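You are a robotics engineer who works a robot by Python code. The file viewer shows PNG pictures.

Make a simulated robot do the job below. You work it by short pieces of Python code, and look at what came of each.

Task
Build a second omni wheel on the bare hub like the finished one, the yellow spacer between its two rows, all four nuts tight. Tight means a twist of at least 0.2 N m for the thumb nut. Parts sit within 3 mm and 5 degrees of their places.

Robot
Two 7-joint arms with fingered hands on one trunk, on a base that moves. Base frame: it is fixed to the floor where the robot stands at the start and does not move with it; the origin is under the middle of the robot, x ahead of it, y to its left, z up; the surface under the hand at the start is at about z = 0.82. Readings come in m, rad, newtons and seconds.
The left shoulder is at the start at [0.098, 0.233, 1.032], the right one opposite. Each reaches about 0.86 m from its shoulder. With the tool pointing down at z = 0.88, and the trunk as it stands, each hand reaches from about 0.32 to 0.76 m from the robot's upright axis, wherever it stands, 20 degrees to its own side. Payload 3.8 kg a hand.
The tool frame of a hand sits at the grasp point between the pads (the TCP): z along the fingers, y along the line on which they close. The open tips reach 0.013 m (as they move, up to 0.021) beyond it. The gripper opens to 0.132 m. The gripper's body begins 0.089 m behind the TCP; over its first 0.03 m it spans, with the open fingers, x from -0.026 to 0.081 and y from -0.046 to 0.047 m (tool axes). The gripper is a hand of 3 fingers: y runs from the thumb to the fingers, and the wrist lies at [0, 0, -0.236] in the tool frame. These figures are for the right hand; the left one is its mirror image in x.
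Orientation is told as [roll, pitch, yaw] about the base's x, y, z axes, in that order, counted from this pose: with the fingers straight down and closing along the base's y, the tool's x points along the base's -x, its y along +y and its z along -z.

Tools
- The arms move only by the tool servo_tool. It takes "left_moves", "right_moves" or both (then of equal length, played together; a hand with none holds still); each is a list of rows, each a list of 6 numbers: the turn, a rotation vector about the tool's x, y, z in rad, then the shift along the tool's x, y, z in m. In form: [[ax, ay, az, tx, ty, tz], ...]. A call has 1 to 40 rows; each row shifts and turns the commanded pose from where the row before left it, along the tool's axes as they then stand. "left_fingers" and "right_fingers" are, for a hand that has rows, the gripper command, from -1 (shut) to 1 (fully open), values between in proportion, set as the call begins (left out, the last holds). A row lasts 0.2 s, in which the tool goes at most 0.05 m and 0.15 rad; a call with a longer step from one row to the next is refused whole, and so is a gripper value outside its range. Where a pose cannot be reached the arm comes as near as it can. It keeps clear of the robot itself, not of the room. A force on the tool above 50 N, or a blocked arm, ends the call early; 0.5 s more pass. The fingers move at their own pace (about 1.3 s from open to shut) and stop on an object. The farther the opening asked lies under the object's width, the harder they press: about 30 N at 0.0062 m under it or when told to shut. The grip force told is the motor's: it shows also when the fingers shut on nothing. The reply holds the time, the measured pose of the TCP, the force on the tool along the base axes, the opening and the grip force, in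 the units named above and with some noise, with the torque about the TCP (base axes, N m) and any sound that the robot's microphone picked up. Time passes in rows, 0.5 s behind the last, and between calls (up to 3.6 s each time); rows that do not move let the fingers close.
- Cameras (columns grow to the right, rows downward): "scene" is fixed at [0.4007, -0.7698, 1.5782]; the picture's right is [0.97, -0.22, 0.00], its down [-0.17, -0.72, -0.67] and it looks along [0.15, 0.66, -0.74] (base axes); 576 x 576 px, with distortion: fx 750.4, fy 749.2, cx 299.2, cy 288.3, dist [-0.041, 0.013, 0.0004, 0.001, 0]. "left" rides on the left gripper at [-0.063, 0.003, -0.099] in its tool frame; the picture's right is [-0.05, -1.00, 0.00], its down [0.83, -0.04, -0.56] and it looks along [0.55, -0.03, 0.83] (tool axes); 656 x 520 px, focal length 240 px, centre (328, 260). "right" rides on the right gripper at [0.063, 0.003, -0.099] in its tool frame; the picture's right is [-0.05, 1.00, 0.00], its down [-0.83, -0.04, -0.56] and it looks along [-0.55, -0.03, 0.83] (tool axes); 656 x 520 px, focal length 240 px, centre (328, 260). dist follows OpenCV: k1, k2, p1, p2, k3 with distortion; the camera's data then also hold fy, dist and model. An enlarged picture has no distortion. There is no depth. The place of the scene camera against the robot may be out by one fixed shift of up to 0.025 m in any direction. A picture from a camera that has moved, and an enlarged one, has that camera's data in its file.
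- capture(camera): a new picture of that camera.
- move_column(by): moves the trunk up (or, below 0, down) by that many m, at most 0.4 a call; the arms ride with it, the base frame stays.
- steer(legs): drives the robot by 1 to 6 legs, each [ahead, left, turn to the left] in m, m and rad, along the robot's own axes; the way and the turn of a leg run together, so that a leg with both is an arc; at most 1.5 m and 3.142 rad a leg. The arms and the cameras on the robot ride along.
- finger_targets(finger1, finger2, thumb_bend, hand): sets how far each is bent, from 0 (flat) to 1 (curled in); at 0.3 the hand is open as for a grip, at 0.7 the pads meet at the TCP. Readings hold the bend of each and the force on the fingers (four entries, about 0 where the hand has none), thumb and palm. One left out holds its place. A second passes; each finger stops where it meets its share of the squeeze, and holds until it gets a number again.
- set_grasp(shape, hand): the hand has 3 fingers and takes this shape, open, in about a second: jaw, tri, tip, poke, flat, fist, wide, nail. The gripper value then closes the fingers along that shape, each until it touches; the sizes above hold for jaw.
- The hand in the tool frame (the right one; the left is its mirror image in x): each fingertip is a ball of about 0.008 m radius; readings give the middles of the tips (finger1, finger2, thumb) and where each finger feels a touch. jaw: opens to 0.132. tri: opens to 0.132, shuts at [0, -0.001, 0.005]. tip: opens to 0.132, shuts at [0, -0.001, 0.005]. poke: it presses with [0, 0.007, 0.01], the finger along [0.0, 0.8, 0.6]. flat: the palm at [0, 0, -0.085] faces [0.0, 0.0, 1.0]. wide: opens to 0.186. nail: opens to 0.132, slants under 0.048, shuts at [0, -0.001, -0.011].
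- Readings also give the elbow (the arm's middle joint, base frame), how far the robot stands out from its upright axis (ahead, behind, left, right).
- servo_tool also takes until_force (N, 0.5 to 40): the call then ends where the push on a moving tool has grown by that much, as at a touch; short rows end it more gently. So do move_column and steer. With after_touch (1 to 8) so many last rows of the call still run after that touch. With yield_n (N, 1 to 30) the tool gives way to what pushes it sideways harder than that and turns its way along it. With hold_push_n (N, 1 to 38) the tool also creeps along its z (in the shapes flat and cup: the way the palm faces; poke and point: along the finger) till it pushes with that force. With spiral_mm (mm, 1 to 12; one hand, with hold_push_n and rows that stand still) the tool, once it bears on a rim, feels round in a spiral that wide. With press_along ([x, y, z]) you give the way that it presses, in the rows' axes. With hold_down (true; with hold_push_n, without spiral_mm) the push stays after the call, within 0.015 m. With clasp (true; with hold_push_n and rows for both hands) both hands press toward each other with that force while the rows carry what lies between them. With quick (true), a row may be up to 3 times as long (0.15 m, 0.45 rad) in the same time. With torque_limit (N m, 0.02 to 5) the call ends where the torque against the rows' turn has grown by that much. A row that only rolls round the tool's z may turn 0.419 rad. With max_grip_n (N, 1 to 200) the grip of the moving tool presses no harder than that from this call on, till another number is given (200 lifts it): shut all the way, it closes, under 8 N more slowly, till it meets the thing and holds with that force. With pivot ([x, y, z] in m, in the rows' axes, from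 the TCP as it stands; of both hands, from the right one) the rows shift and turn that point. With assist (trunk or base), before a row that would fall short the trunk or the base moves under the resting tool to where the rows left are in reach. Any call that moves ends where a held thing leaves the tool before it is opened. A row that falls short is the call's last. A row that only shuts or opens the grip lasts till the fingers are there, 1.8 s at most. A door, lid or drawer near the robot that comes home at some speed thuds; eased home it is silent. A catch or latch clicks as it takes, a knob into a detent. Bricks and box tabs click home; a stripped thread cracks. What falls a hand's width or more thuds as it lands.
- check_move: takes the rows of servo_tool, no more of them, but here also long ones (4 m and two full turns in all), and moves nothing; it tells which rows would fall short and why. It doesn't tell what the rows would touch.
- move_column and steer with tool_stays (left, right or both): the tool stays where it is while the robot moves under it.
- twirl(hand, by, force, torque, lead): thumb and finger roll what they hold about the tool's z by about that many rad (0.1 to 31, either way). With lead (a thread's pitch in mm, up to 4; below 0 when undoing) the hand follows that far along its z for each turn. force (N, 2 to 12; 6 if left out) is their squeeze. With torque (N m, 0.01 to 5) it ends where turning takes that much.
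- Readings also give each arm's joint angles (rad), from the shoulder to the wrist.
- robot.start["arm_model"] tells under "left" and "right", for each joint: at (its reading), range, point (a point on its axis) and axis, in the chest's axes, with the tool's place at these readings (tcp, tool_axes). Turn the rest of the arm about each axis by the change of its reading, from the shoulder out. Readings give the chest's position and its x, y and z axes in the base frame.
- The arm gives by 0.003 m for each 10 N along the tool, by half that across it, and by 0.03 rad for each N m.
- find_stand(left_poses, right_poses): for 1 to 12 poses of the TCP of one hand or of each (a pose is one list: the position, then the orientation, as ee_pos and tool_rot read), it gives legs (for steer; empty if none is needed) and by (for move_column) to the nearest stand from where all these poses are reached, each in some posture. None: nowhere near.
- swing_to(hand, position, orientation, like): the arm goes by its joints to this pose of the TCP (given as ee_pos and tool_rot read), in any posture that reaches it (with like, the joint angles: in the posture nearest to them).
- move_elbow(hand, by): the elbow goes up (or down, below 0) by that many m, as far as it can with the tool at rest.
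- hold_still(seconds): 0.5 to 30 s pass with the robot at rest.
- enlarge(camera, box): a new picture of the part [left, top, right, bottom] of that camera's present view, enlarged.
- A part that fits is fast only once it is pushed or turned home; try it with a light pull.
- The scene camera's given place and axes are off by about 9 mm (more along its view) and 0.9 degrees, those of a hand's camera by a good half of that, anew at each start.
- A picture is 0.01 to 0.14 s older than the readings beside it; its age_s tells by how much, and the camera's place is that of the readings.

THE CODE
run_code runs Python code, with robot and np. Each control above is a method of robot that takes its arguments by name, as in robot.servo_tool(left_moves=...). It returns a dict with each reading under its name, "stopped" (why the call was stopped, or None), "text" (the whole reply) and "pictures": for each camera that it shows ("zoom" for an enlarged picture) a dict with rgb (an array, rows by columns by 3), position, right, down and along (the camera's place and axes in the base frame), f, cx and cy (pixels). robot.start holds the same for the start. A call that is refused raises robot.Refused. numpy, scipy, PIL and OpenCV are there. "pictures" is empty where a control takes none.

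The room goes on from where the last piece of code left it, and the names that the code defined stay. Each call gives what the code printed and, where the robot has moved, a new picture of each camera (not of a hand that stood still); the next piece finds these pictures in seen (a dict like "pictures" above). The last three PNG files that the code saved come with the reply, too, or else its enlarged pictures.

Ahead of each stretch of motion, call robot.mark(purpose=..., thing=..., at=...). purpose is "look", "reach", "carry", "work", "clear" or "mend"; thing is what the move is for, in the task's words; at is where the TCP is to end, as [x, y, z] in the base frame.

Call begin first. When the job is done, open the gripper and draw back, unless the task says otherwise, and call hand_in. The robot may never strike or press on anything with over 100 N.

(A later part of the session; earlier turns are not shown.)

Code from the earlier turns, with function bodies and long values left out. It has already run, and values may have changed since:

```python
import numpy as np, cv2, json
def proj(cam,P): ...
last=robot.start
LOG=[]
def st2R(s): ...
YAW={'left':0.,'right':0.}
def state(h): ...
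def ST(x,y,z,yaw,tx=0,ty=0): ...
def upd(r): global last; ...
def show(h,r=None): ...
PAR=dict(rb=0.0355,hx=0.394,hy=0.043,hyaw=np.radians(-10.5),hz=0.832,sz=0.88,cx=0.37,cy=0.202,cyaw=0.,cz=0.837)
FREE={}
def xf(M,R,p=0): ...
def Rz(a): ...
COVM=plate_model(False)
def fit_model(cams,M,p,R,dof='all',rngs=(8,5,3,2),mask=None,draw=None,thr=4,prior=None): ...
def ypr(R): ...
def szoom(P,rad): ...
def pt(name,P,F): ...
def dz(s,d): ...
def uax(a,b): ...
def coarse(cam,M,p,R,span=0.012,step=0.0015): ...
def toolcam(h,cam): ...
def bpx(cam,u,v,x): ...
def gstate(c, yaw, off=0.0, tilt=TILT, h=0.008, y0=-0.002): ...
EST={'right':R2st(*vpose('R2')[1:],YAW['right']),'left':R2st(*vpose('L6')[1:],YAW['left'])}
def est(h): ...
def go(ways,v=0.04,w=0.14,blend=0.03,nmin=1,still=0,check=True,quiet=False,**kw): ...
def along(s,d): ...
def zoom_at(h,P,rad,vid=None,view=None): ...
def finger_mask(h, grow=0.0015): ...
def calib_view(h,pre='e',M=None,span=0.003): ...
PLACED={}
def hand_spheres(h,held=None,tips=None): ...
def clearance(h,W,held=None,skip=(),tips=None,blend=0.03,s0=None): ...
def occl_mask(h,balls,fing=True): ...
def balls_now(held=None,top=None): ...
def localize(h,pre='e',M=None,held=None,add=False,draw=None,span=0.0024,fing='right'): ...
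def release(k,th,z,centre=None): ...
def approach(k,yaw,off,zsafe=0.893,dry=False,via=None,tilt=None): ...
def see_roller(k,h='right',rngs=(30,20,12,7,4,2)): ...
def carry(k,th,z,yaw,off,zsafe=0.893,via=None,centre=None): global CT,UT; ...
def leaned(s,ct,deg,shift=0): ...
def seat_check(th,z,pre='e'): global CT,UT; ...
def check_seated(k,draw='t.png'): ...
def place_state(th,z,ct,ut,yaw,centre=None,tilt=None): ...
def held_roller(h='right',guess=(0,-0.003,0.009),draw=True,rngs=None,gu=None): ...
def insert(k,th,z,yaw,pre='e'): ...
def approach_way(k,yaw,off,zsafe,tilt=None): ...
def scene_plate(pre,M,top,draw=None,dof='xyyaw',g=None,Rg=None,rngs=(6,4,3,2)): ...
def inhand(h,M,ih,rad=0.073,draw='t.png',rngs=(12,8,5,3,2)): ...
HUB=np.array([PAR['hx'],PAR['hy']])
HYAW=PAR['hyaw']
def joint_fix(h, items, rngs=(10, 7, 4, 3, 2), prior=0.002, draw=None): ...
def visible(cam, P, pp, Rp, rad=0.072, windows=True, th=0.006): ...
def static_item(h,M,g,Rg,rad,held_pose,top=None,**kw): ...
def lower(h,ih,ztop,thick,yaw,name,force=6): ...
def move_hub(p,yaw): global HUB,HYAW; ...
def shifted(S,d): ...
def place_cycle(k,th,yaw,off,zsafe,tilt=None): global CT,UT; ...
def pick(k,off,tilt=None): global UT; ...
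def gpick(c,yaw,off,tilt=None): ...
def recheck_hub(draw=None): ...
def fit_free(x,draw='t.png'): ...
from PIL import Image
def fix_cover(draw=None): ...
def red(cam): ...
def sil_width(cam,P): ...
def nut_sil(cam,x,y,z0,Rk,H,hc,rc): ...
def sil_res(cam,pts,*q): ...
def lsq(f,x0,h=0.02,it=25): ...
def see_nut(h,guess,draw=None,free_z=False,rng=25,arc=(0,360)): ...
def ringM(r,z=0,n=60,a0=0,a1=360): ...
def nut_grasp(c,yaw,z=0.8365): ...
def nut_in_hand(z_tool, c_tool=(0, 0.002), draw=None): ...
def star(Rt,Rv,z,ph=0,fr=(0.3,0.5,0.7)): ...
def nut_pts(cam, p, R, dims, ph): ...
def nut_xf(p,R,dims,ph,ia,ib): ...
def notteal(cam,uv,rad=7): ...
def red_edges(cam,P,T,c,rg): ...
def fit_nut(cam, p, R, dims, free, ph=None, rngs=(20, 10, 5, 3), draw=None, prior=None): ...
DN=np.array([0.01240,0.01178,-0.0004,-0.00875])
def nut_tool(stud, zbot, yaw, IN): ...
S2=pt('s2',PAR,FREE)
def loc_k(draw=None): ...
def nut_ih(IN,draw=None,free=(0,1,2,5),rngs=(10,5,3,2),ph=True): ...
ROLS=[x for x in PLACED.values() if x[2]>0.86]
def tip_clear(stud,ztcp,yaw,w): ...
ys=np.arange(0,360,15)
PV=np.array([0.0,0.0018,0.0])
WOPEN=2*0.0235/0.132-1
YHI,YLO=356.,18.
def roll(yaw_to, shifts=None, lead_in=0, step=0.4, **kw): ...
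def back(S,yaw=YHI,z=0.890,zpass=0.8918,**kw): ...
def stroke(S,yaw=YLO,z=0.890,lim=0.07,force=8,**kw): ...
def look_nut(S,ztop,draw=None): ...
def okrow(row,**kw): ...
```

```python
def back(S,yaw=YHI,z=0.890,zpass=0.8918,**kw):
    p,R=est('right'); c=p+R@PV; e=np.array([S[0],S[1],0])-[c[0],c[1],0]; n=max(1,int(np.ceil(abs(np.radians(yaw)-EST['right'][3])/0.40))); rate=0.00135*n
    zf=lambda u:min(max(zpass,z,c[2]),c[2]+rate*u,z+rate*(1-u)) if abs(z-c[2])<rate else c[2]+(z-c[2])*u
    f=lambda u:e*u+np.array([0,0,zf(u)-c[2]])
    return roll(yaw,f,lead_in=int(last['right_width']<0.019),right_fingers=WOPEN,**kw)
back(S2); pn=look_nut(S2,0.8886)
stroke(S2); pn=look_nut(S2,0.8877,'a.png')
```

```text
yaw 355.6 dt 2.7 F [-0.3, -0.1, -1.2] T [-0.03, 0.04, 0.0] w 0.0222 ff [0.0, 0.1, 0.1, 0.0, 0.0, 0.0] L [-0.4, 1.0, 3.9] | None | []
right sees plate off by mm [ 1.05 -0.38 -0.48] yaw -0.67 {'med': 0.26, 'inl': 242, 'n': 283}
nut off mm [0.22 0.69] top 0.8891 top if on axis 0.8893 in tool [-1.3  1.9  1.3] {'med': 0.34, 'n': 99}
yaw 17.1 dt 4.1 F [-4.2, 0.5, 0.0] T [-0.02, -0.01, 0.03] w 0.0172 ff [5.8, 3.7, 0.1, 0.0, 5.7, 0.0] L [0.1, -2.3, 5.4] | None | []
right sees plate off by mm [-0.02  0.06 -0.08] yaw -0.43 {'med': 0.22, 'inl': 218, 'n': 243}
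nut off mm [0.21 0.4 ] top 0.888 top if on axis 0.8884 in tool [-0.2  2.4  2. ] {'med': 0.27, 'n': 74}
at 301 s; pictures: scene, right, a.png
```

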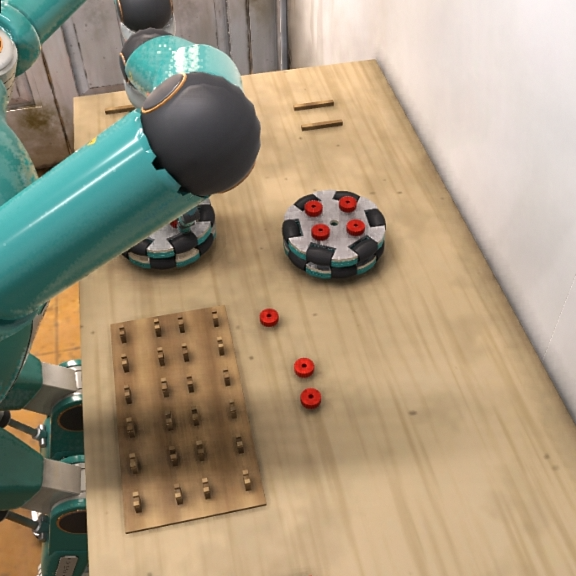

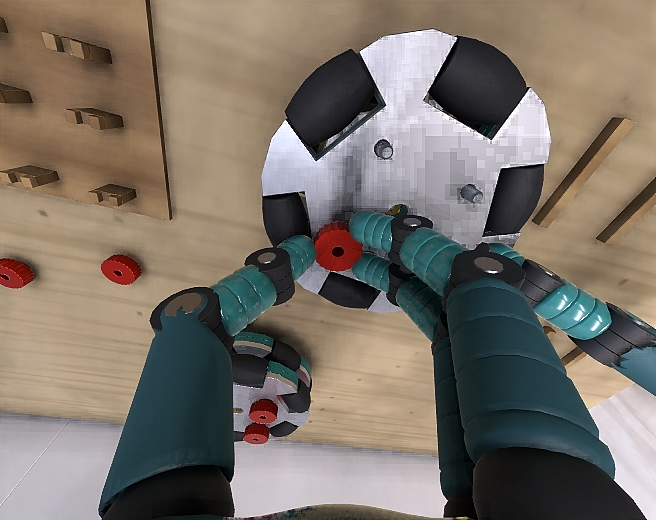

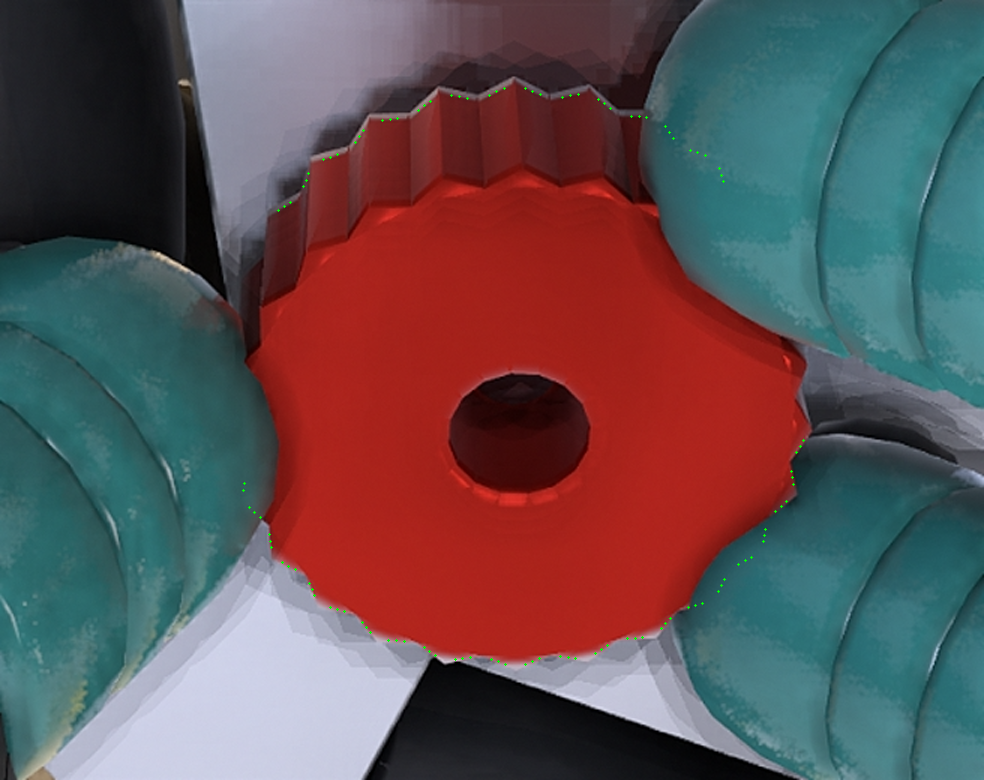

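```python
zt=0.8882
for k in range(4):
    back(S2,z=0.8897); cam=loc_k()
    r=stroke(S2,z=0.8895); zt-=0.0009
    pn=look_nut(S2,max(zt,0.885),'a.png')
    if r['stopped']: break
```

```text
yaw 356.2 dt 4.1 F [0.3, 0.1, 0.5] T [-0.02, -0.01, 0.01] w 0.0234 ff [0.0, 0.1, 0.1, 0.0, 0.3, 0.1] L [0.2, 0.0, 1.3] | None | []
right sees plate off by mm [-0.2  -0.42 -0.36] yaw -0.29 {'med': 0.24, 'inl': 238, 'n': 275}
yaw 16.9 dt 4.3 F [-0.9, 2.7, -1.1] T [0.0, 0.02, 0.03] w 0.0142 ff [6.1, 4.7, 0.1, 0.0, 6.0, 0.0] L [-0.7, 2.6, 8.3] | None | []
right sees plate off by mm [-0.09 -0.37 -0.58] yaw -0.36 {'med': 0.2, 'inl': 206, 'n': 238}
nut off mm [0.05 0.6 ] top 0.887 top if on axis 0.8872 in tool [0.8 2.2 2.9] {'med': 0.26, 'n': 74}
yaw 356.1 dt 4.4 F [0.0, 0.5, 0.5] T [-0.03, 0.0, -0.01] w 0.0237 ff [0.1, 0.0, 0.0, 0.0, 0.9, 0.0] L [0.7, 0.2, 5.5] | None | []
right sees plate off by mm [ 1.25  0.4  -0.61] yaw -0.3 {'med': 0.24, 'inl': 240, 'n': 276}
yaw 17.5 dt 4.5 F [-1.0, -0.9, 1.6] T [0.0, -0.03, 0.04] w 0.0152 ff [4.5, 2.5, 0.0, 0.0, 5.9, 0.1] L [0.3, 1.9, 5.1] | None | []
right sees plate off by mm [-0.3  -0.45 -0.44] yaw -0.45 {'med': 0.22, 'inl': 206, 'n': 235}
nut off mm [0.   0.69] top 0.8862 top if on axis 0.8866 in tool [0.7 2.  4.2] {'med': 0.26, 'n': 65}
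yaw 355.8 dt 4.3 F [-0.4, -0.1, -0.4] T [-0.01, -0.02, -0.02] w 0.024 ff [0.0, 0.0, 0.1, 0.0, 0.2, 0.0] L [-0.3, -0.2, 5.0] | None | []
right sees plate off by mm [ 0.56 -0.79 -0.23] yaw -0.41 {'med': 0.3, 'inl': 234, 'n': 273}
yaw 17.4 dt 4.5 F [2.3, 1.8, 19.2] T [0.05, 0.11, 0.0] w 0.0055 ff [0.0, 0.0, 0.0, 0.1, 0.0, 0.0] L [0.1, 4.4, 7.2] | None | []
right sees plate off by mm [ 1.16 -3.63 -0.68] yaw -0.97 {'med': 0.26, 'inl': 199, 'n': 235}
nut off mm [-1.45  0.6 ] top 0.8886 top if on axis 0.8869 in tool [ 3.3 -1.5  7.4] {'med': 0.46, 'n': 33}
yaw 355.1 dt 5.8 F [-2.7, 0.9, 12.9] T [-0.08, 0.1, -0.24] w 0.0244 ff [0.1, 0.0, 0.0, 0.0, 0.0, 0.1] L [-1.0, 4.6, 6.9] | None | []
right sees plate off by mm [ 2.89 -4.63  2.64] yaw 2.14 {'med': 1.34, 'inl': 42, 'n': 107}
BAD FIT
yaw 355.6 dt 1.2 F [2.6, 1.0, 2.1] T [0.04, 0.11, -0.03] w 0.015 ff [0.0, 0.2, 0.0, 0.0, 0.1, 0.0] L [0.2, 2.1, 4.2] | stopped in row 1 (right hand): the torque grew by the amount asked; the commanded pose is now the measured one | []
right sees plate off by mm [ 2.66  0.88 -0.01] yaw -0.29 {'med': 1.51, 'inl': 31, 'n': 94}
BAD FIT
nut off mm [-0.37 -2.14] top 0.8875 top if on axis 0.8863 in tool [-0.1  4.5 -1.7] {'med': 0.28, 'n': 13}
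at 335 s; pictures: scene, right, left, a.png
```

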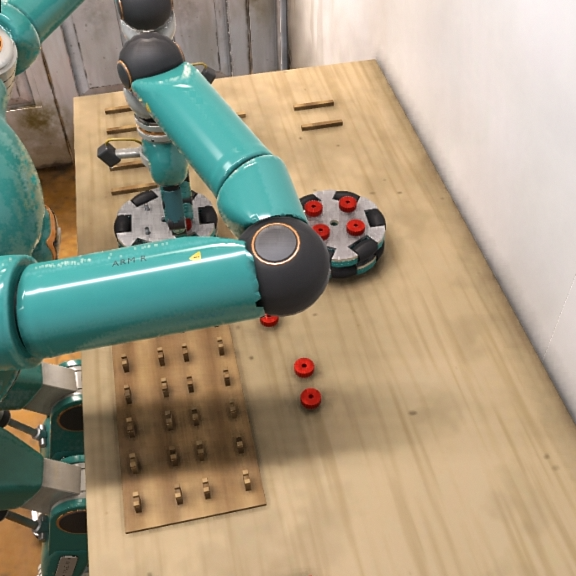

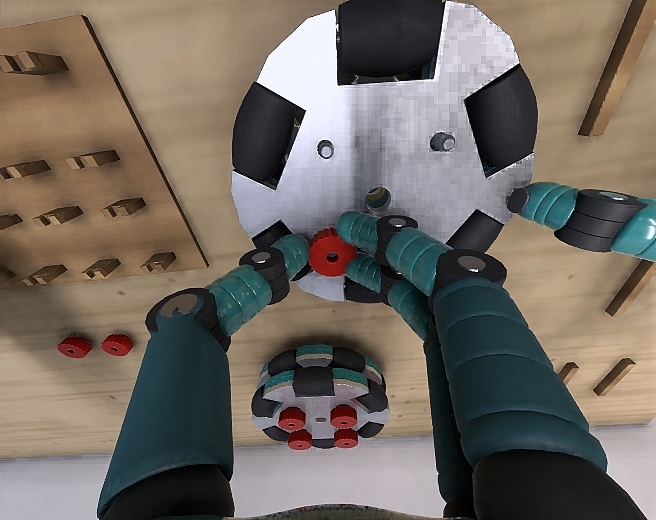

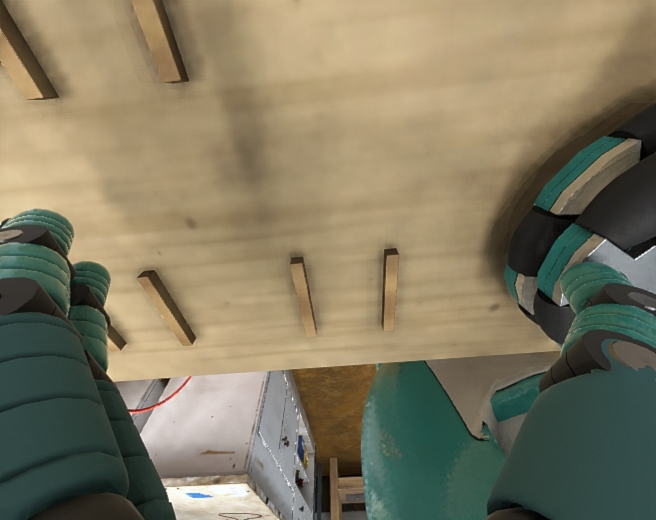

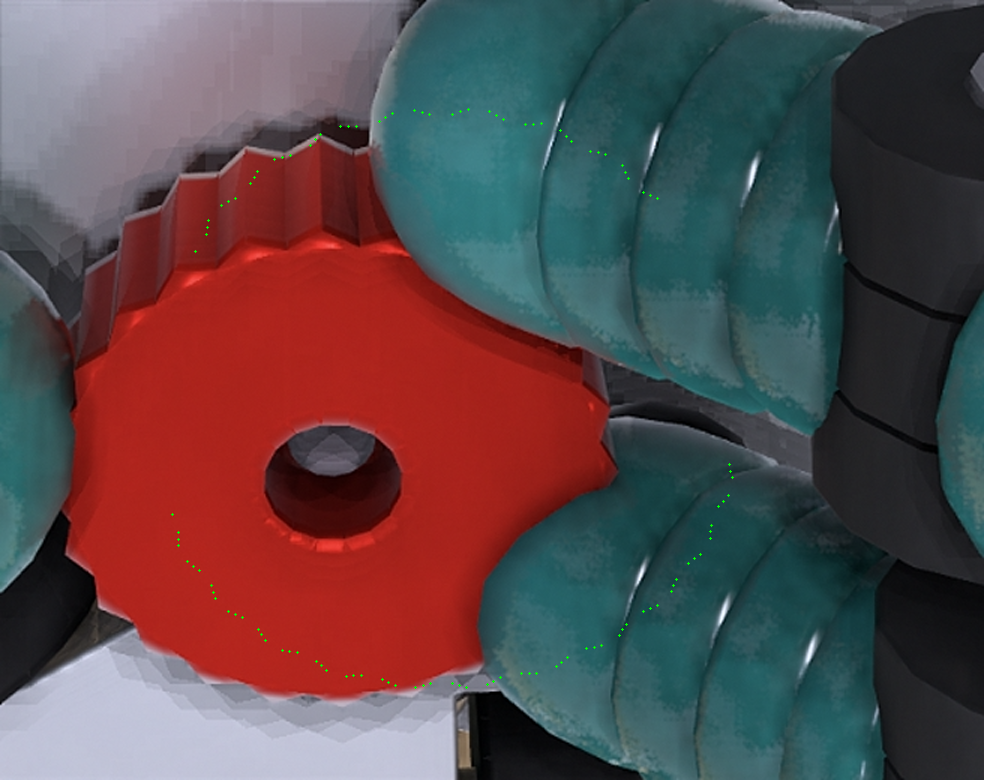

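```python
show('right'); show('left'); print(last['right_fingertips'],last.get('right_touch'),last['left_fingertips'],last.get('left_touch'))
EST['right']=state('right'); print(EST['right'])
def cover_from(h,span=0.008,draw=None,dof='xyzyaw'):
    g=pt('k0',PAR,FREE); Rg=Rz(PAR['kyaw']); cam=zoom_at(h,g,0.075); mk=occl_mask(h,[]); P=xf(COVM,Rg,g)[0]; ok=mk(cam,None,P); Mv=(COVM[0][ok],COVM[1][ok])
    best=None
    for dy in (-4,-2,0,2,4):
        Rq=Rz(PAR['kyaw']+np.radians(dy)); p,R,info=fit_model(cam,Mv,coarse(cam,Mv,g,Rq,span,0.001),Rq,dof='xyzyaw',rngs=(10,7,5,3,2))
        if best is None or info['inl']>best[2]['inl']: best=(p,R,info)
    p,R,info=fit_model(cam,Mv,best[0],best[1],dof=dof,rngs=(3,2),draw=draw); print(h,'cover',p,ypr(R),info); return p,R,cam
pk,Rk,cam=cover_from('right',draw='a.png',dof='all')
c=szoom([*HUB,0.872],0.09); Image.fromarray(c['rgb']).save('b.png')
```

```text
right pos [0.4204 0.0089 0.8865] yaw/tx/ty [355.59  -0.63  -0.46] F [2.6, 1.0, 2.1] T [0.04, 0.11, -0.03] w 0.015 grip 0.1 stop stopped in row 1 (right hand): the torque grew by the amount asked; the commanded pose is now the measured one
left pos [0.4295 0.2038 0.8624] yaw/tx/ty [-9.06  0.92 -0.34] F [0.2, 2.1, 4.2] T [-0.4, 0.09, -0.02] w 0.1852 grip 0.0 stop stopped in row 1 (right hand): the torque grew by the amount asked; the commanded pose is now the measured one
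[[0.0117, 0.0132, 0.005], [-0.0121, 0.0166, 0.0059], [-0.0002, -0.0198, 0.0048]] None [[-0.013, 0.1022, -0.013], [0.0115, 0.1001, -0.0106], [0.0005, -0.1016, -0.0163]] None
[ 0.4204  0.0089  0.8865  6.2062 -0.011  -0.008 ]
right cover [0.4021 0.0335 0.871 ] [ 0.22 -0.25 85.58] {'med': 0.37, 'inl': 285, 'n': 356}
at 335 s; pictures: a.png, b.png
```

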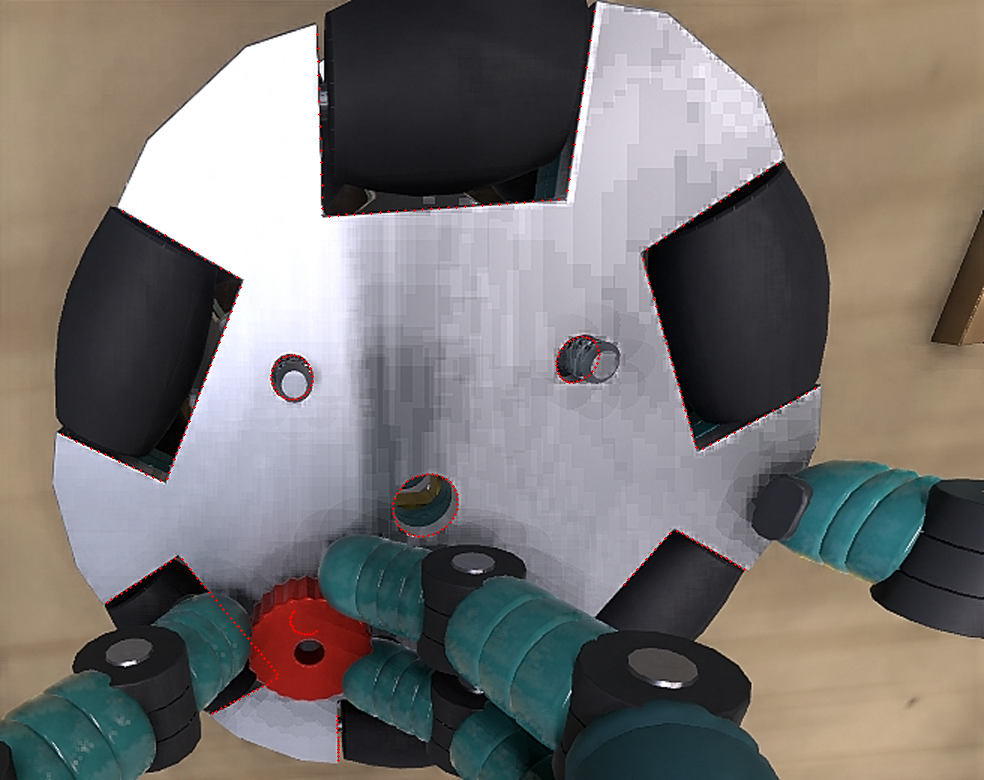

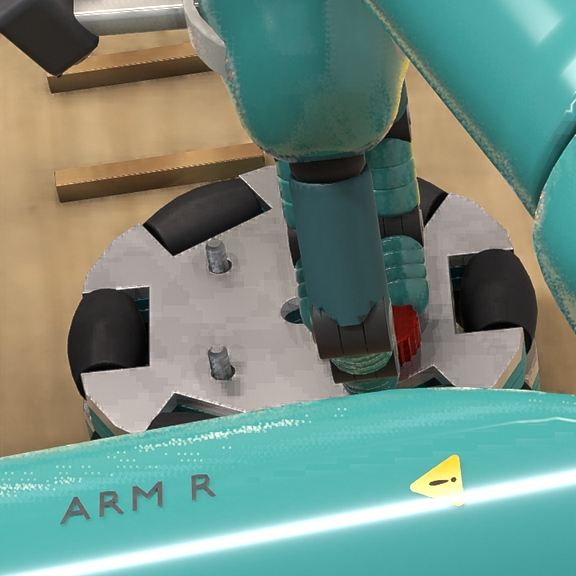

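```python
def set_cover(p,yaw):
    global HUB,HYAW,ROLS
    d=yaw-PAR['kyaw']; c0=np.array([PAR['kx'],PAR['ky']]); Q=Rz(d)[:2,:2]; mv=lambda x:Q@(np.array(x[:2])-c0)+np.array(p[:2])
    for k,x in PLACED.items():
        x[:2]=mv(x); x[3]+=d
    for pre in 'hefgk':
        if pre+'x' in PAR: PAR[pre+'x'],PAR[pre+'y']=mv([PAR[pre+'x'],PAR[pre+'y']]); PAR[pre+'yaw']+=d
    HUB=np.array([PAR['hx'],PAR['hy']]); HYAW=PAR['hyaw']; ROLS=[x for x in PLACED.values() if x[2]>0.86]
def silver(cam,uv,P):
    return notteal(cam,uv,4)
cS=szoom(pk,0.085)
ps,Rs,info=fit_model(cS,COVM,[*pk[:2],0.872],Rz(np.radians(85.5)),dof='xyyaw',rngs=(8,5,3,2),mask=silver,draw='b.png'); print(ps,ypr(Rs),info)
print({k:v for k,v in PLACED.items() if v[2]>0.86})
set_cover(ps,np.radians(ypr(Rs)[2])); S2=pt('s2',PAR,FREE); print(HUB,np.degrees(HYAW),S2)
pn=look_nut(S2,0.886,'a.png'); print(EST['right'])
```

```text
[0.4035 0.0325 0.872 ] [ 0.    0.   85.24] {'med': 0.31, 'inl': 246, 'n': 281}
{'g': array([0.4404, 0.0884, 0.8645, 2.4333, 0.    ]), 'j': array([0.4604, 0.0318, 0.8645, 7.6693, 0.    ]), 'l': array([ 0.3621, -0.003 ,  0.8645,  5.5788,  0.    ]), 'h': array([0.3419, 0.0536, 0.8645, 4.5316, 0.    ]), 'i': array([0.3808, 0.0994, 0.8645, 3.4844, 0.    ]), 'e': array([ 0.421 , -0.0138,  0.8645,  6.6227,  0.    ])}
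[0.4035 0.0324] -5.590000000000017 [0.4251 0.0062 0.8811]
right sees plate off by mm [-1.4   1.01 -0.93] yaw 0.34 {'med': 0.28, 'inl': 219, 'n': 259}
nut off mm [-0.22  0.9 ] top 0.8857 top if on axis 0.8853 in tool [-3.3 -0.5  1.7] {'med': 0.36, 'n': 72}
[ 0.4217  0.0078  0.8874  6.2003 -0.011  -0.008 ]
at 335 s; pictures: b.png, a.png
```

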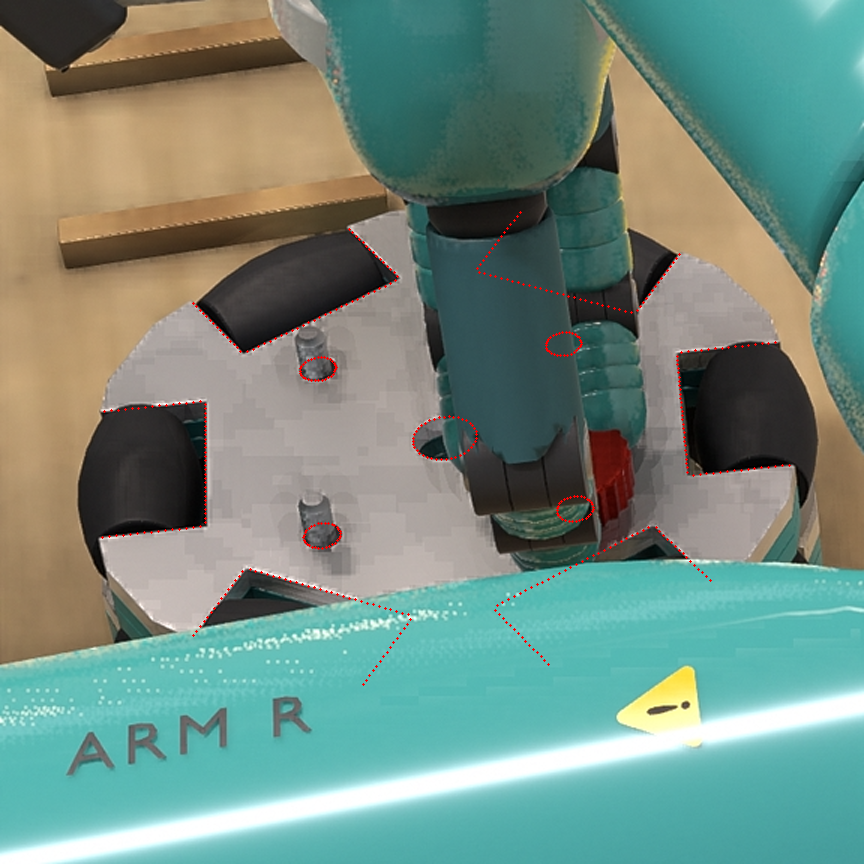

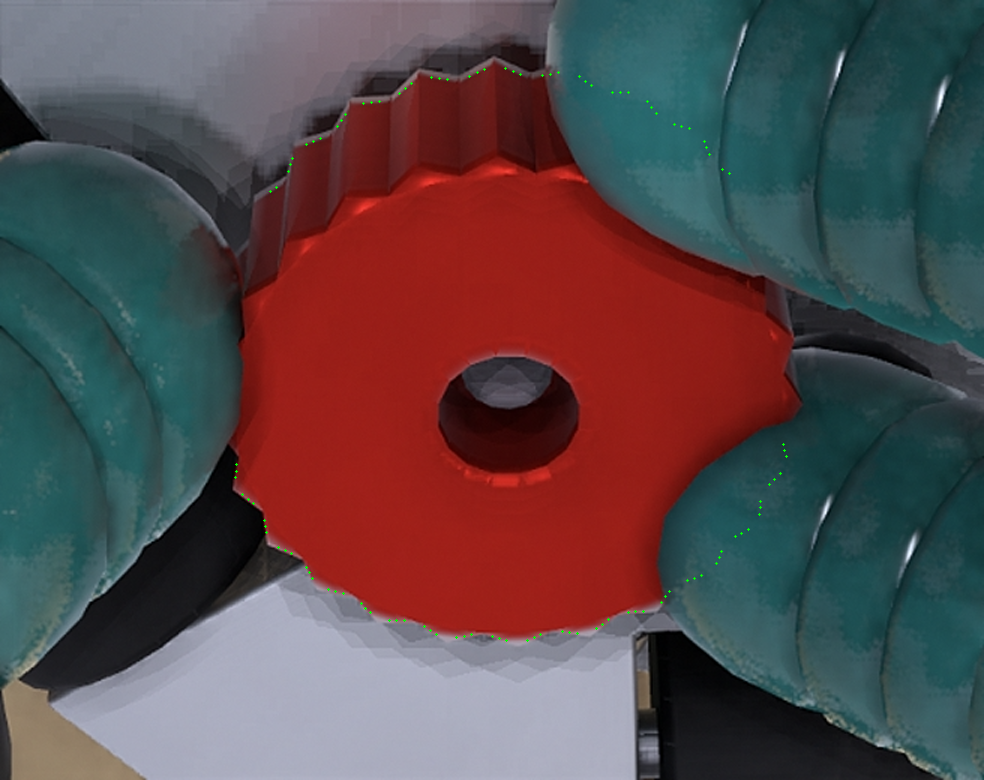

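```python
SN=np.array([0.4251-0.0001,0.0062+0.0007])
def at_nut(S,z,yaw): 
    s=ST(S[0],S[1],z,yaw); s[:3]-=st2R(s)@PV; return s
print([ (y,round(tip_clear(SN,0.886,y,0.015),1),round(tip_clear(SN,0.886,y,0.022),1)) for y in range(265,350,5)])
WOPEN=2*0.022/0.132-1
robot.mark(purpose='mend',thing='first thumb nut',at=list(at_nut(SN,0.886,328)[:3]))
r=go({'right':[at_nut(SN+[-0.001,0.001],0.8905,352),at_nut(SN,0.8895,335),at_nut(SN,0.8862,328)]},v=0.003,w=0.12,blend=0.001,right_fingers=WOPEN)
def brace_pose(th,yaw,z,rr=0.058):
    tip=np.array([*(HUB+rr*np.array([np.cos(th),np.sin(th)])),0]); s=ST(tip[0],tip[1],z,yaw); s[:2]+=st2R(s)[:2,1]*0.102; return s
EST['left']=state('left'); s=EST['left'].copy(); t=brace_pose(PAR['kyaw'],-6,0.8655); print(s,t)
robot.mark(purpose='mend',thing='wheel, held steady',at=list(dz(t,-0.003)[:3]))
r=go({'left':[dz(s,0.005),dz(t,0.002),t]},v=0.005,w=0.05,blend=0.003)
r=upd(robot.servo_tool(left_moves=[[0.]*6]*5,hold_push_n=6,hold_down=True)); show('left'); show('right')
pn=look_nut(S2,0.8855,'a.png')
```

```text
[(265, np.float64(-0.5), np.float64(-0.8)), (270, np.float64(0.1), np.float64(0.1)), (275, np.float64(0.8), np.float64(1.1)), (280, np.float64(1.6), np.float64(2.3)), (285, np.float64(2.6), np.float64(3.6)), (290, np.float64(3.7), np.float64(4.9)), (295, np.float64(4.9), np.float64(4.0)), (300, np.float64(5.8), np.float64(3.3)), (305, np.float64(5.3), np.float64(2.8)), (310, np.float64(4.9), np.float64(2.6)), (315, np.float64(4.7), np.float64(2.7)), (320, np.float64(4.7), np.float64(3.1)), (325, np.float64(4.2), np.float64(3.3)), (330, np.float64(3.2), np.float64(2.1)), (335, np.float64(2.2), np.float64(1.0)), (340, np.float64(1.4), np.float64(0.1)), (345, np.float64(0.7), np.float64(-0.7))]
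right pos [0.4235 0.0051 0.8866] yaw/tx/ty [328.09   0.11  -0.  ] F [0.6, 0.4, 4.0] T [0.02, -0.05, 0.01] w 0.0214 grip 0.0 stop None
[ 0.4273  0.202   0.8633 -0.16    0.014  -0.006 ] [ 0.419   0.1917  0.8655 -0.1047  0.      0.    ]
left pos [0.4195 0.1922 0.8647] yaw/tx/ty [-6.19 -0.17  0.11] F [0.9, 5.2, 6.7] T [-0.81, 0.11, -0.03] w 0.1851 grip 0.1 stop None
left pos [0.4184 0.1919 0.8642] yaw/tx/ty [-6.19  0.17  0.23] F [0.6, 6.1, 7.2] T [-0.83, 0.09, -0.09] w 0.1851 grip 0.0 stop None
right pos [0.4233 0.0051 0.8866] yaw/tx/ty [328.09   0.23  -0.  ] F [1.4, -1.1, 8.1] T [0.06, 0.01, -0.09] w 0.0217 grip 0.0 stop None
right sees plate off by mm [ 1.32 -0.81 -0.22] yaw 0.66 {'med': 0.29, 'inl': 265, 'n': 286}
nut off mm [0.01 0.98] top 0.886 top if on axis 0.8854 in tool [-1.7  2.7  0.5] {'med': 0.34, 'n': 94}
at 340 s; pictures: scene, right, left, a.png
```

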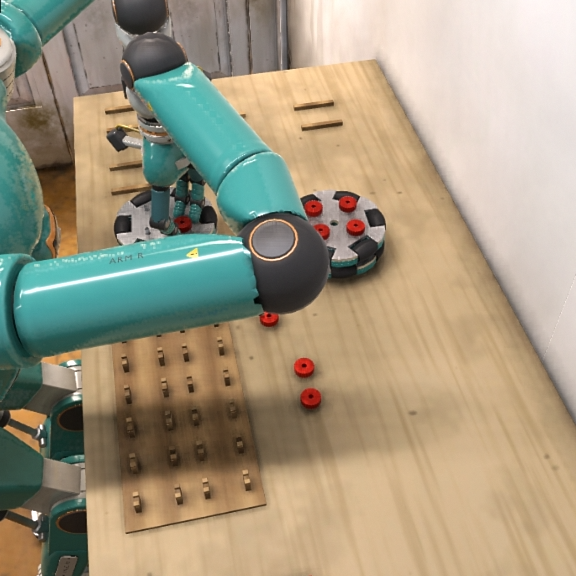

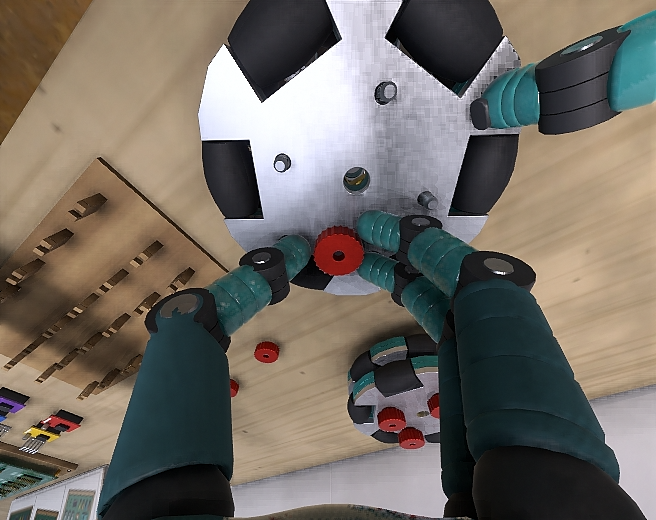

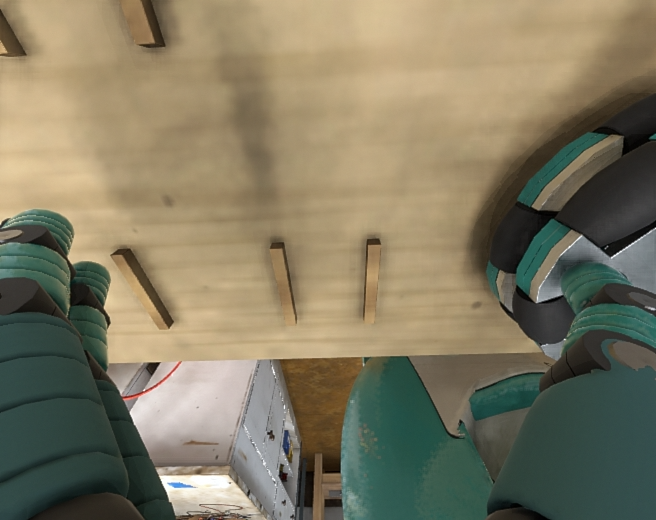

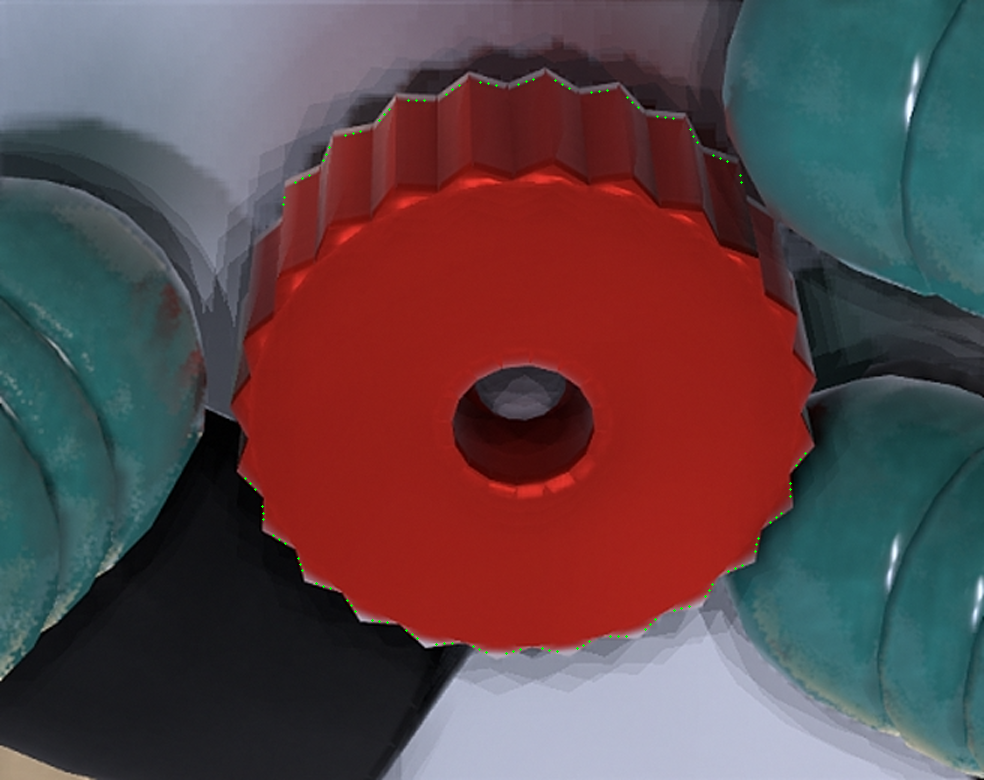

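```python
print(last['left_fingertips'],last['text'][last['text'].find('left_touch'):][:80], last['text'][last['text'].find('right_touch'):][:100],last['right_fingertips'])
pL,RL=state('left')[:3],st2R(state('left')); tip=pL+RL@np.array(last['left_fingertips'][2]); print(tip,np.linalg.norm(tip[:2]-HUB))
c=zoom_at('right',tip-[0,0,0.005],0.03); Image.fromarray(c['rgb']).save('a.png')
c=szoom([*HUB,0.872],0.085); Image.fromarray(c['rgb']).save('b.png')
pk,Rk,cam=cover_from('right',span=0.002,dof='all')
```

```text
[[-0.013, 0.1022, -0.013], [0.0115, 0.1001, -0.0106], [0.0005, -0.1016, -0.0163]] ] ] [[0.0114, 0.0188, 0.0043], [-0.0123, 0.0193, 0.0056], [-0.0001, -0.0197, 0.0046]]
[0.407  0.091  0.8808] 0.05868090707655906
right cover [0.4034 0.0325 0.872 ] [ 0.06 -0.33 85.26] {'med': 0.3, 'inl': 304, 'n': 364}
at 340 s; pictures: a.png, b.png
```

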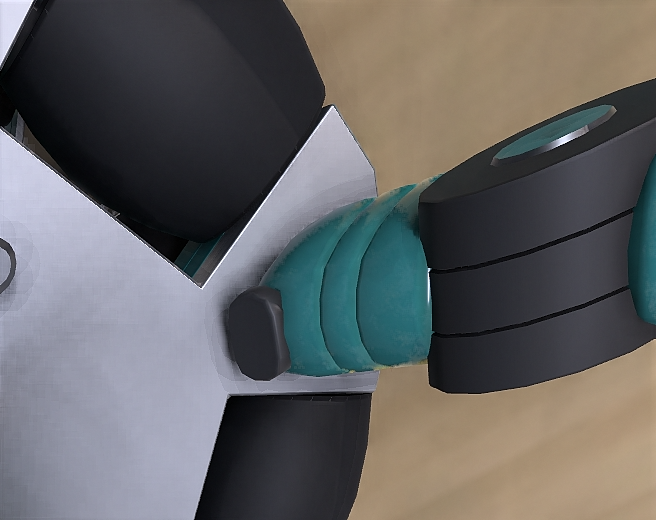

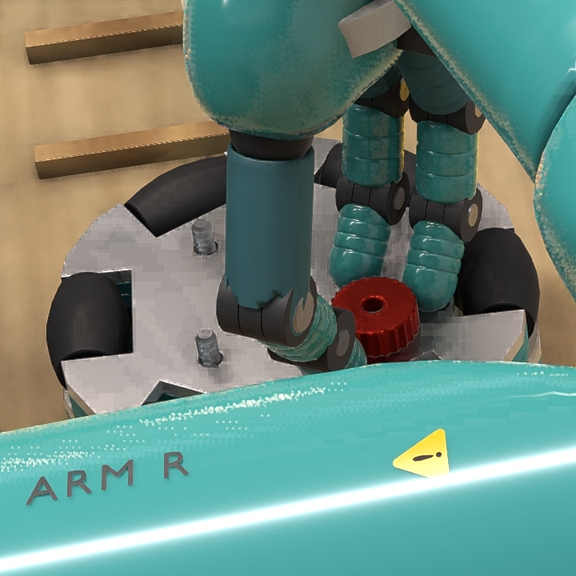

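```python
def tight(S,yaw_to,z=0.8875,lim=0.28,force=16,step=0.13):
    p,R=est('right'); c=p+R@PV; e=np.array([S[0],S[1],z])-c; t=R.T@e
    if last['right_width']>0.019:
        rows=[[0.,0.,0.,*map(float,t)],[0.]*6] if np.linalg.norm(t)>0.0004 else [[0.]*6]
        r=upd(robot.servo_tool(right_moves=rows,right_fingers=-1,max_grip_n=force)); 
        if len(rows)>1: EST['right'][:3]+=e
        print(' grip: F',r['right_contact_force'],'T',r['right_wrist_torque'],'w',r['right_width'],'ff',r['right_finger forces'],'L',r['left_contact_force'])
        if r['right_width']<0.012: raise RuntimeError('tips over the nut')
    return roll(yaw_to,step=step,torque_limit=lim)
SN=pn[:2].copy()
robot.mark(purpose='work',thing='first thumb nut',at=list(at_nut(SN,0.8875,272)[:3]))
r=tight(SN,272); pn=look_nut(S2,0.8855,'a.png')
```

```text
grip: F [-1.5, -1.6, 5.3] T [0.01, -0.04, 0.0] w 0.0059 ff [1.4, 1.3, 0.1, 0.0, 1.8, 0.0] L [-0.6, 1.5, 3.4]
Traceback (most recent call last):
  File "code132", line 12, in <module>
    r=tight(SN,272); pn=look_nut(S2,0.8855,'a.png')
  File "code132", line 8, in tight
    if r['right_width']<0.012: raise RuntimeError('tips over the nut')
                               ^^^^^^^^^^^^^^^^^^^^^^^^^^^^^^^^^^^^^^^
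RuntimeError: tips over the nut
at 341 s; pictures: scene, right
```

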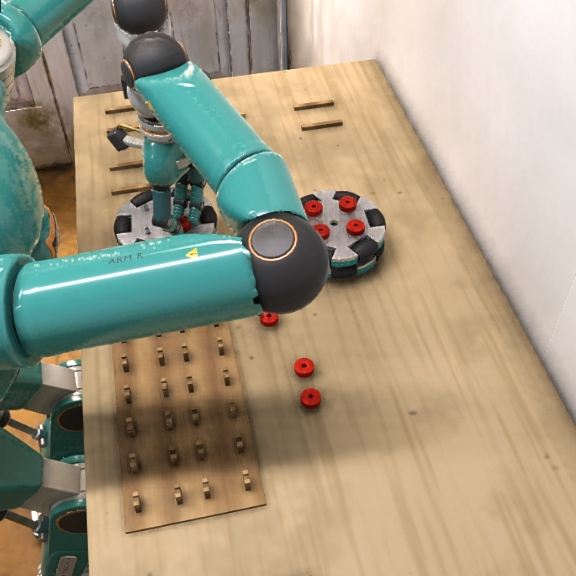

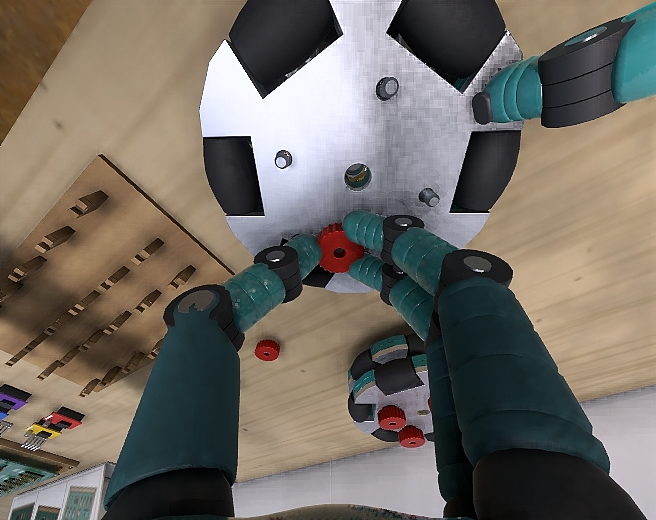

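```python
t=last['text']; print(t[t.find('right_ee_pos'):t.find('right_joint')])
pn=look_nut(S2,0.8855,None); print(EST['right'])
c=zoom_at('right',pn,0.03); Image.fromarray(c['rgb']).save('a.png')
c=szoom(pn,0.04); Image.fromarray(c['rgb']).save('b.png')
c=zoom_at('left',pn,0.04) if False else None
```

```text
right_ee_pos: [0.4234, 0.0052, 0.8875]
right_tool_rot: [-0.006, -0.002, -0.555]
right_contact_force: [-1.5, -1.6, 5.3]
right_wrist_torque: [0.01, -0.04, 0.0]
right_width: 0.0059
right_finger_force: 8.5
right_shape: tip
right_bend: [0.67, 0.66, 0.68]
right_finger forces: [1.4, 1.3, 0.1, 0.0, 1.8, 0.0]
right_fingertips: [[0.0124, 0.0123, 0.0066], [-0.012, 0.0144, 0.0059], [0.0005, -0.0141, 0.0052]]
right_touch: [[0.0088, 0.0097, 0.0058], [-0.0107, 0.0113, 0.0066], [-0.0012, -0.0099, 0.0061]]

right sees plate off by mm [1.13 1.03 0.34] yaw 0.0 {'med': 0.33, 'inl': 250, 'n': 288}
nut off mm [0.1  0.76] top 0.8858 top if on axis 0.8852 in tool [-0.6  3.1  1.4] {'med': 0.25, 'n': 56}
[ 0.423   0.0046  0.8872  5.7142  0.0014 -0.    ]
at 341 s; pictures: a.png, b.png
```

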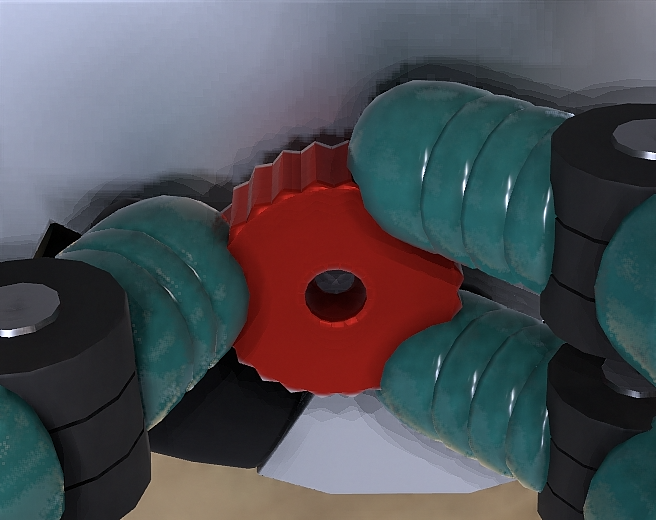

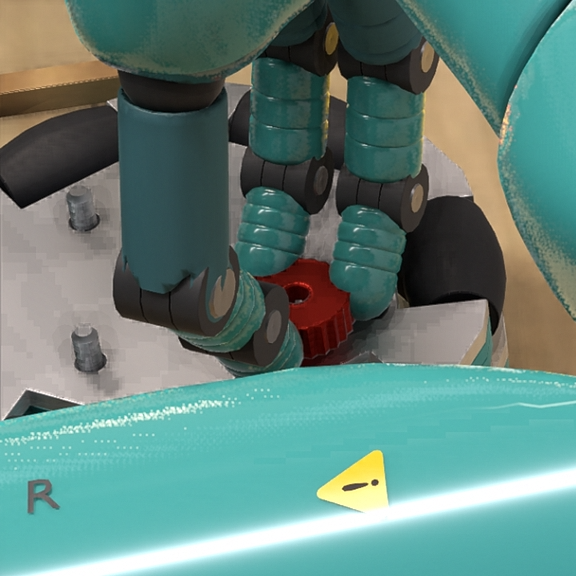

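```python
r=upd(robot.hold_still(seconds=0.5)); t=r['text']; print(t[t.find('left_contact'):t.find('left_shape')]); print(t[t.find('right_ee_pos'):t.find('right_joint')])
for L in LOG[-16:]:
    print(L['time'],L['right_ee_pos'],L['right_width'],L['right_finger_force'],L['right_finger forces'],L['right_fingertips'],L['right_contact_force'],L['right_wrist_torque'])
```

```text
left_contact_force: [-0.2, 5.2, 9.2]
left_mean force: [-0.07, 3.72, 5.58]
left_still pressing with: 6
left_wrist_torque: [-0.9, 0.04, 0.04]
left_width: 0.1852
left_finger_force: 0.2

right_ee_pos: [0.4235, 0.0057, 0.8878]
right_tool_rot: [-0.006, -0.001, -0.551]
right_contact_force: [-3.9, -3.2, 12.5]
right_mean force: [-2.55, -2.79, 7.75]
right_wrist_torque: [-0.18, 0.03, 0.05]
right_width: 0.0079
right_finger_force: 15.4
right_shape: tip
right_bend: [0.69, 0.67, 0.67]
right_finger forces: [0.0, 0.1, 0.1, 0.1, 0.0, 0.0]
right_fingertips: [[0.0119, 0.01, 0.0045], [-0.0122, 0.0126, 0.0054], [-0.0003, -0.0129, 0.0039]]

294.3 [0.4219, 0.0145, 0.8889] 0.0221 0.0 [0.1, 0.0, 0.1, 0.0, 0.0, 0.0] [[0.0119, 0.0187, 0.0052], [-0.0118, 0.02, 0.0064], [0.0, -0.0203, 0.0036]] [-0.2, -0.2, 0.3] [0.01, -0.02, 0.0]
297.0 [0.4196, 0.0132, 0.8895] 0.0222 0.0 [0.0, 0.1, 0.1, 0.0, 0.0, 0.0] [[0.0122, 0.0193, 0.0055], [-0.0118, 0.02, 0.0064], [0.0, -0.0203, 0.0036]] [-0.3, -0.1, -1.2] [-0.03, 0.04, 0.0]
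301.1 [0.4214, 0.0119, 0.8897] 0.0172 7.9 [5.8, 3.7, 0.1, 0.0, 5.7, 0.0] [[0.0121, 0.0155, 0.0046], [-0.0108, 0.0167, 0.0046], [0.0001, -0.0169, 0.0044]] [-4.2, 0.5, 0.0] [-0.02, -0.01, 0.03]
305.2 [0.4212, 0.012, 0.8897] 0.0234 0.1 [0.0, 0.1, 0.1, 0.0, 0.3, 0.1] [[0.0122, 0.0203, 0.0054], [-0.0117, 0.0199, 0.0059], [-0.0001, -0.0202, 0.0044]] [0.3, 0.1, 0.5] [-0.02, -0.01, 0.01]
309.5 [0.4237, 0.0128, 0.8891] 0.0142 7.9 [6.1, 4.7, 0.1, 0.0, 6.0, 0.0] [[0.0123, 0.016, 0.0055], [-0.012, 0.0157, 0.0062], [-0.0002, -0.0169, 0.0043]] [-0.9, 2.7, -1.1] [0.0, 0.02, 0.03]
313.9 [0.4203, 0.0107, 0.8893] 0.0237 0.1 [0.1, 0.0, 0.0, 0.0, 0.9, 0.0] [[0.0121, 0.0205, 0.0052], [-0.0122, 0.0208, 0.0049], [-0.0003, -0.0195, 0.0039]] [0.0, 0.5, 0.5] [-0.03, 0.0, -0.01]
318.4 [0.4222, 0.0131, 0.891] 0.0152 8.4 [4.5, 2.5, 0.0, 0.0, 5.9, 0.1] [[0.0125, 0.0144, 0.0044], [-0.0118, 0.0138, 0.0052], [-0.0001, -0.0153, 0.0033]] [-1.0, -0.9, 1.6] [0.0, -0.03, 0.04]
322.7 [0.4215, 0.0122, 0.89] 0.024 0.1 [0.0, 0.0, 0.1, 0.0, 0.2, 0.0] [[0.0128, 0.0199, 0.0052], [-0.0113, 0.02, 0.0051], [0.0005, -0.0196, 0.0031]] [-0.4, -0.1, -0.4] [-0.01, -0.02, -0.02]
327.2 [0.4228, 0.0136, 0.8953] 0.0055 8.3 [0.0, 0.0, 0.0, 0.1, 0.0, 0.0] [[0.0125, 0.0046, 0.0037], [-0.0113, 0.0075, 0.0042], [-0.0006, -0.0056, 0.0007]] [2.3, 1.8, 19.2] [0.05, 0.11, 0.0]
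333.0 [0.4199, 0.0077, 0.8854] 0.0244 0.1 [0.1, 0.0, 0.0, 0.0, 0.0, 0.1] [[0.0117, 0.0198, 0.0049], [-0.0127, 0.0204, 0.0044], [-0.0005, -0.0214, 0.0039]] [-2.7, 0.9, 12.9] [-0.08, 0.1, -0.24]
334.2 [0.4204, 0.0089, 0.8865] 0.015 0.1 [0.0, 0.2, 0.0, 0.0, 0.1, 0.0] [[0.0117, 0.0132, 0.005], [-0.0121, 0.0166, 0.0059], [-0.0002, -0.0198, 0.0048]] [2.6, 1.0, 2.1] [0.04, 0.11, -0.03]
337.1 [0.4235, 0.0051, 0.8866] 0.0214 0.0 [0.5, 0.1, 0.1, 0.0, 0.2, 0.0] [[0.0114, 0.0188, 0.0043], [-0.0123, 0.0193, 0.0056], [-0.0001, -0.0197, 0.0046]] [0.6, 0.4, 4.0] [0.02, -0.05, 0.01]
338.8 [0.4234, 0.0051, 0.8866] 0.0217 0.0 [0.1, 0.0, 0.1, 0.1, 0.0, 0.0] [[0.0114, 0.0188, 0.0043], [-0.0123, 0.0193, 0.0056], [-0.0001, -0.0197, 0.0046]] [0.9, -0.1, 8.2] [0.05, 0.03, -0.05]
340.0 [0.4233, 0.0051, 0.8866] 0.0217 0.0 [0.0, 0.0, 0.0, 0.0, 0.0, 0.1] [[0.0114, 0.0188, 0.0043], [-0.0123, 0.0193, 0.0056], [-0.0001, -0.0197, 0.0046]] [1.4, -1.1, 8.1] [0.06, 0.01, -0.09]
340.9 [0.4234, 0.0052, 0.8875] 0.0059 8.5 [1.4, 1.3, 0.1, 0.0, 1.8, 0.0] [[0.0124, 0.0123, 0.0066], [-0.012, 0.0144, 0.0059], [0.0005, -0.0141, 0.0052]] [-1.5, -1.6, 5.3] [0.01, -0.04, 0.0]
341.4 [0.4235, 0.0057, 0.8878] 0.0079 15.4 [0.0, 0.1, 0.1, 0.1, 0.0, 0.0] [[0.0119, 0.01, 0.0045], [-0.0122, 0.0126, 0.0054], [-0.0003, -0.0129, 0.0039]] [-3.9, -3.2, 12.5] [-0.18, 0.03, 0.05]
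at 341 s; pictures: scene
```

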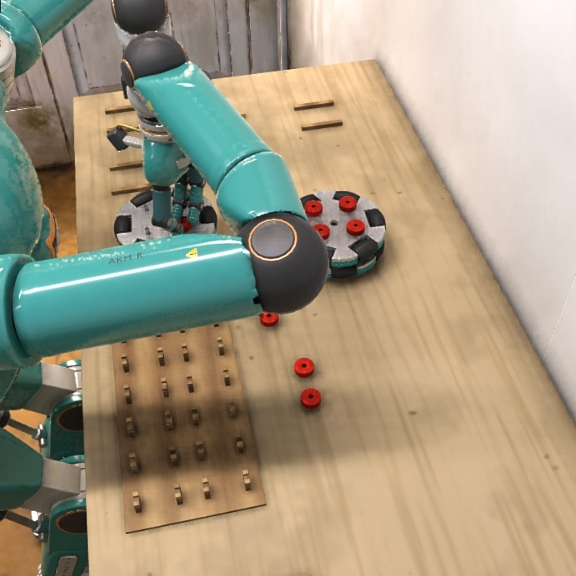

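```python
pn=look_nut(S2,0.8855,None); print(EST['right'])
c=zoom_at('right',[*SN,0.885],0.03); p,R=est('right'); im=c['rgb'].copy()
def draw_balls(c,im):
    for t in last['right_fingertips']:
        P=p+R@np.array(t); uv=proj(c,[P])[0]; d=(P-c['position'])@c['along']; cv2.circle(im,tuple(int(x) for x in uv),int(c['f']*0.008/d),(255,255,0),1)
draw_balls(c,im); Image.fromarray(im).save('a.png')
c=szoom([*SN,0.885],0.04); im=c['rgb'].copy(); draw_balls(c,im); Image.fromarray(cv2.resize(im,None,fx=1.6,fy=1.6,interpolation=cv2.INTER_CUBIC)).save('b.png')
```

```text
right sees plate off by mm [ 0.2  -0.54 -0.3 ] yaw -0.14 {'med': 0.29, 'inl': 258, 'n': 291}
nut off mm [0.06 0.85] top 0.8858 top if on axis 0.885 in tool [-0.9  2.8  1.7] {'med': 0.32, 'n': 45}
[ 0.4229  0.0052  0.8875  5.7166  0.0014 -0.    ]
at 341 s; pictures: a.png, b.png
```

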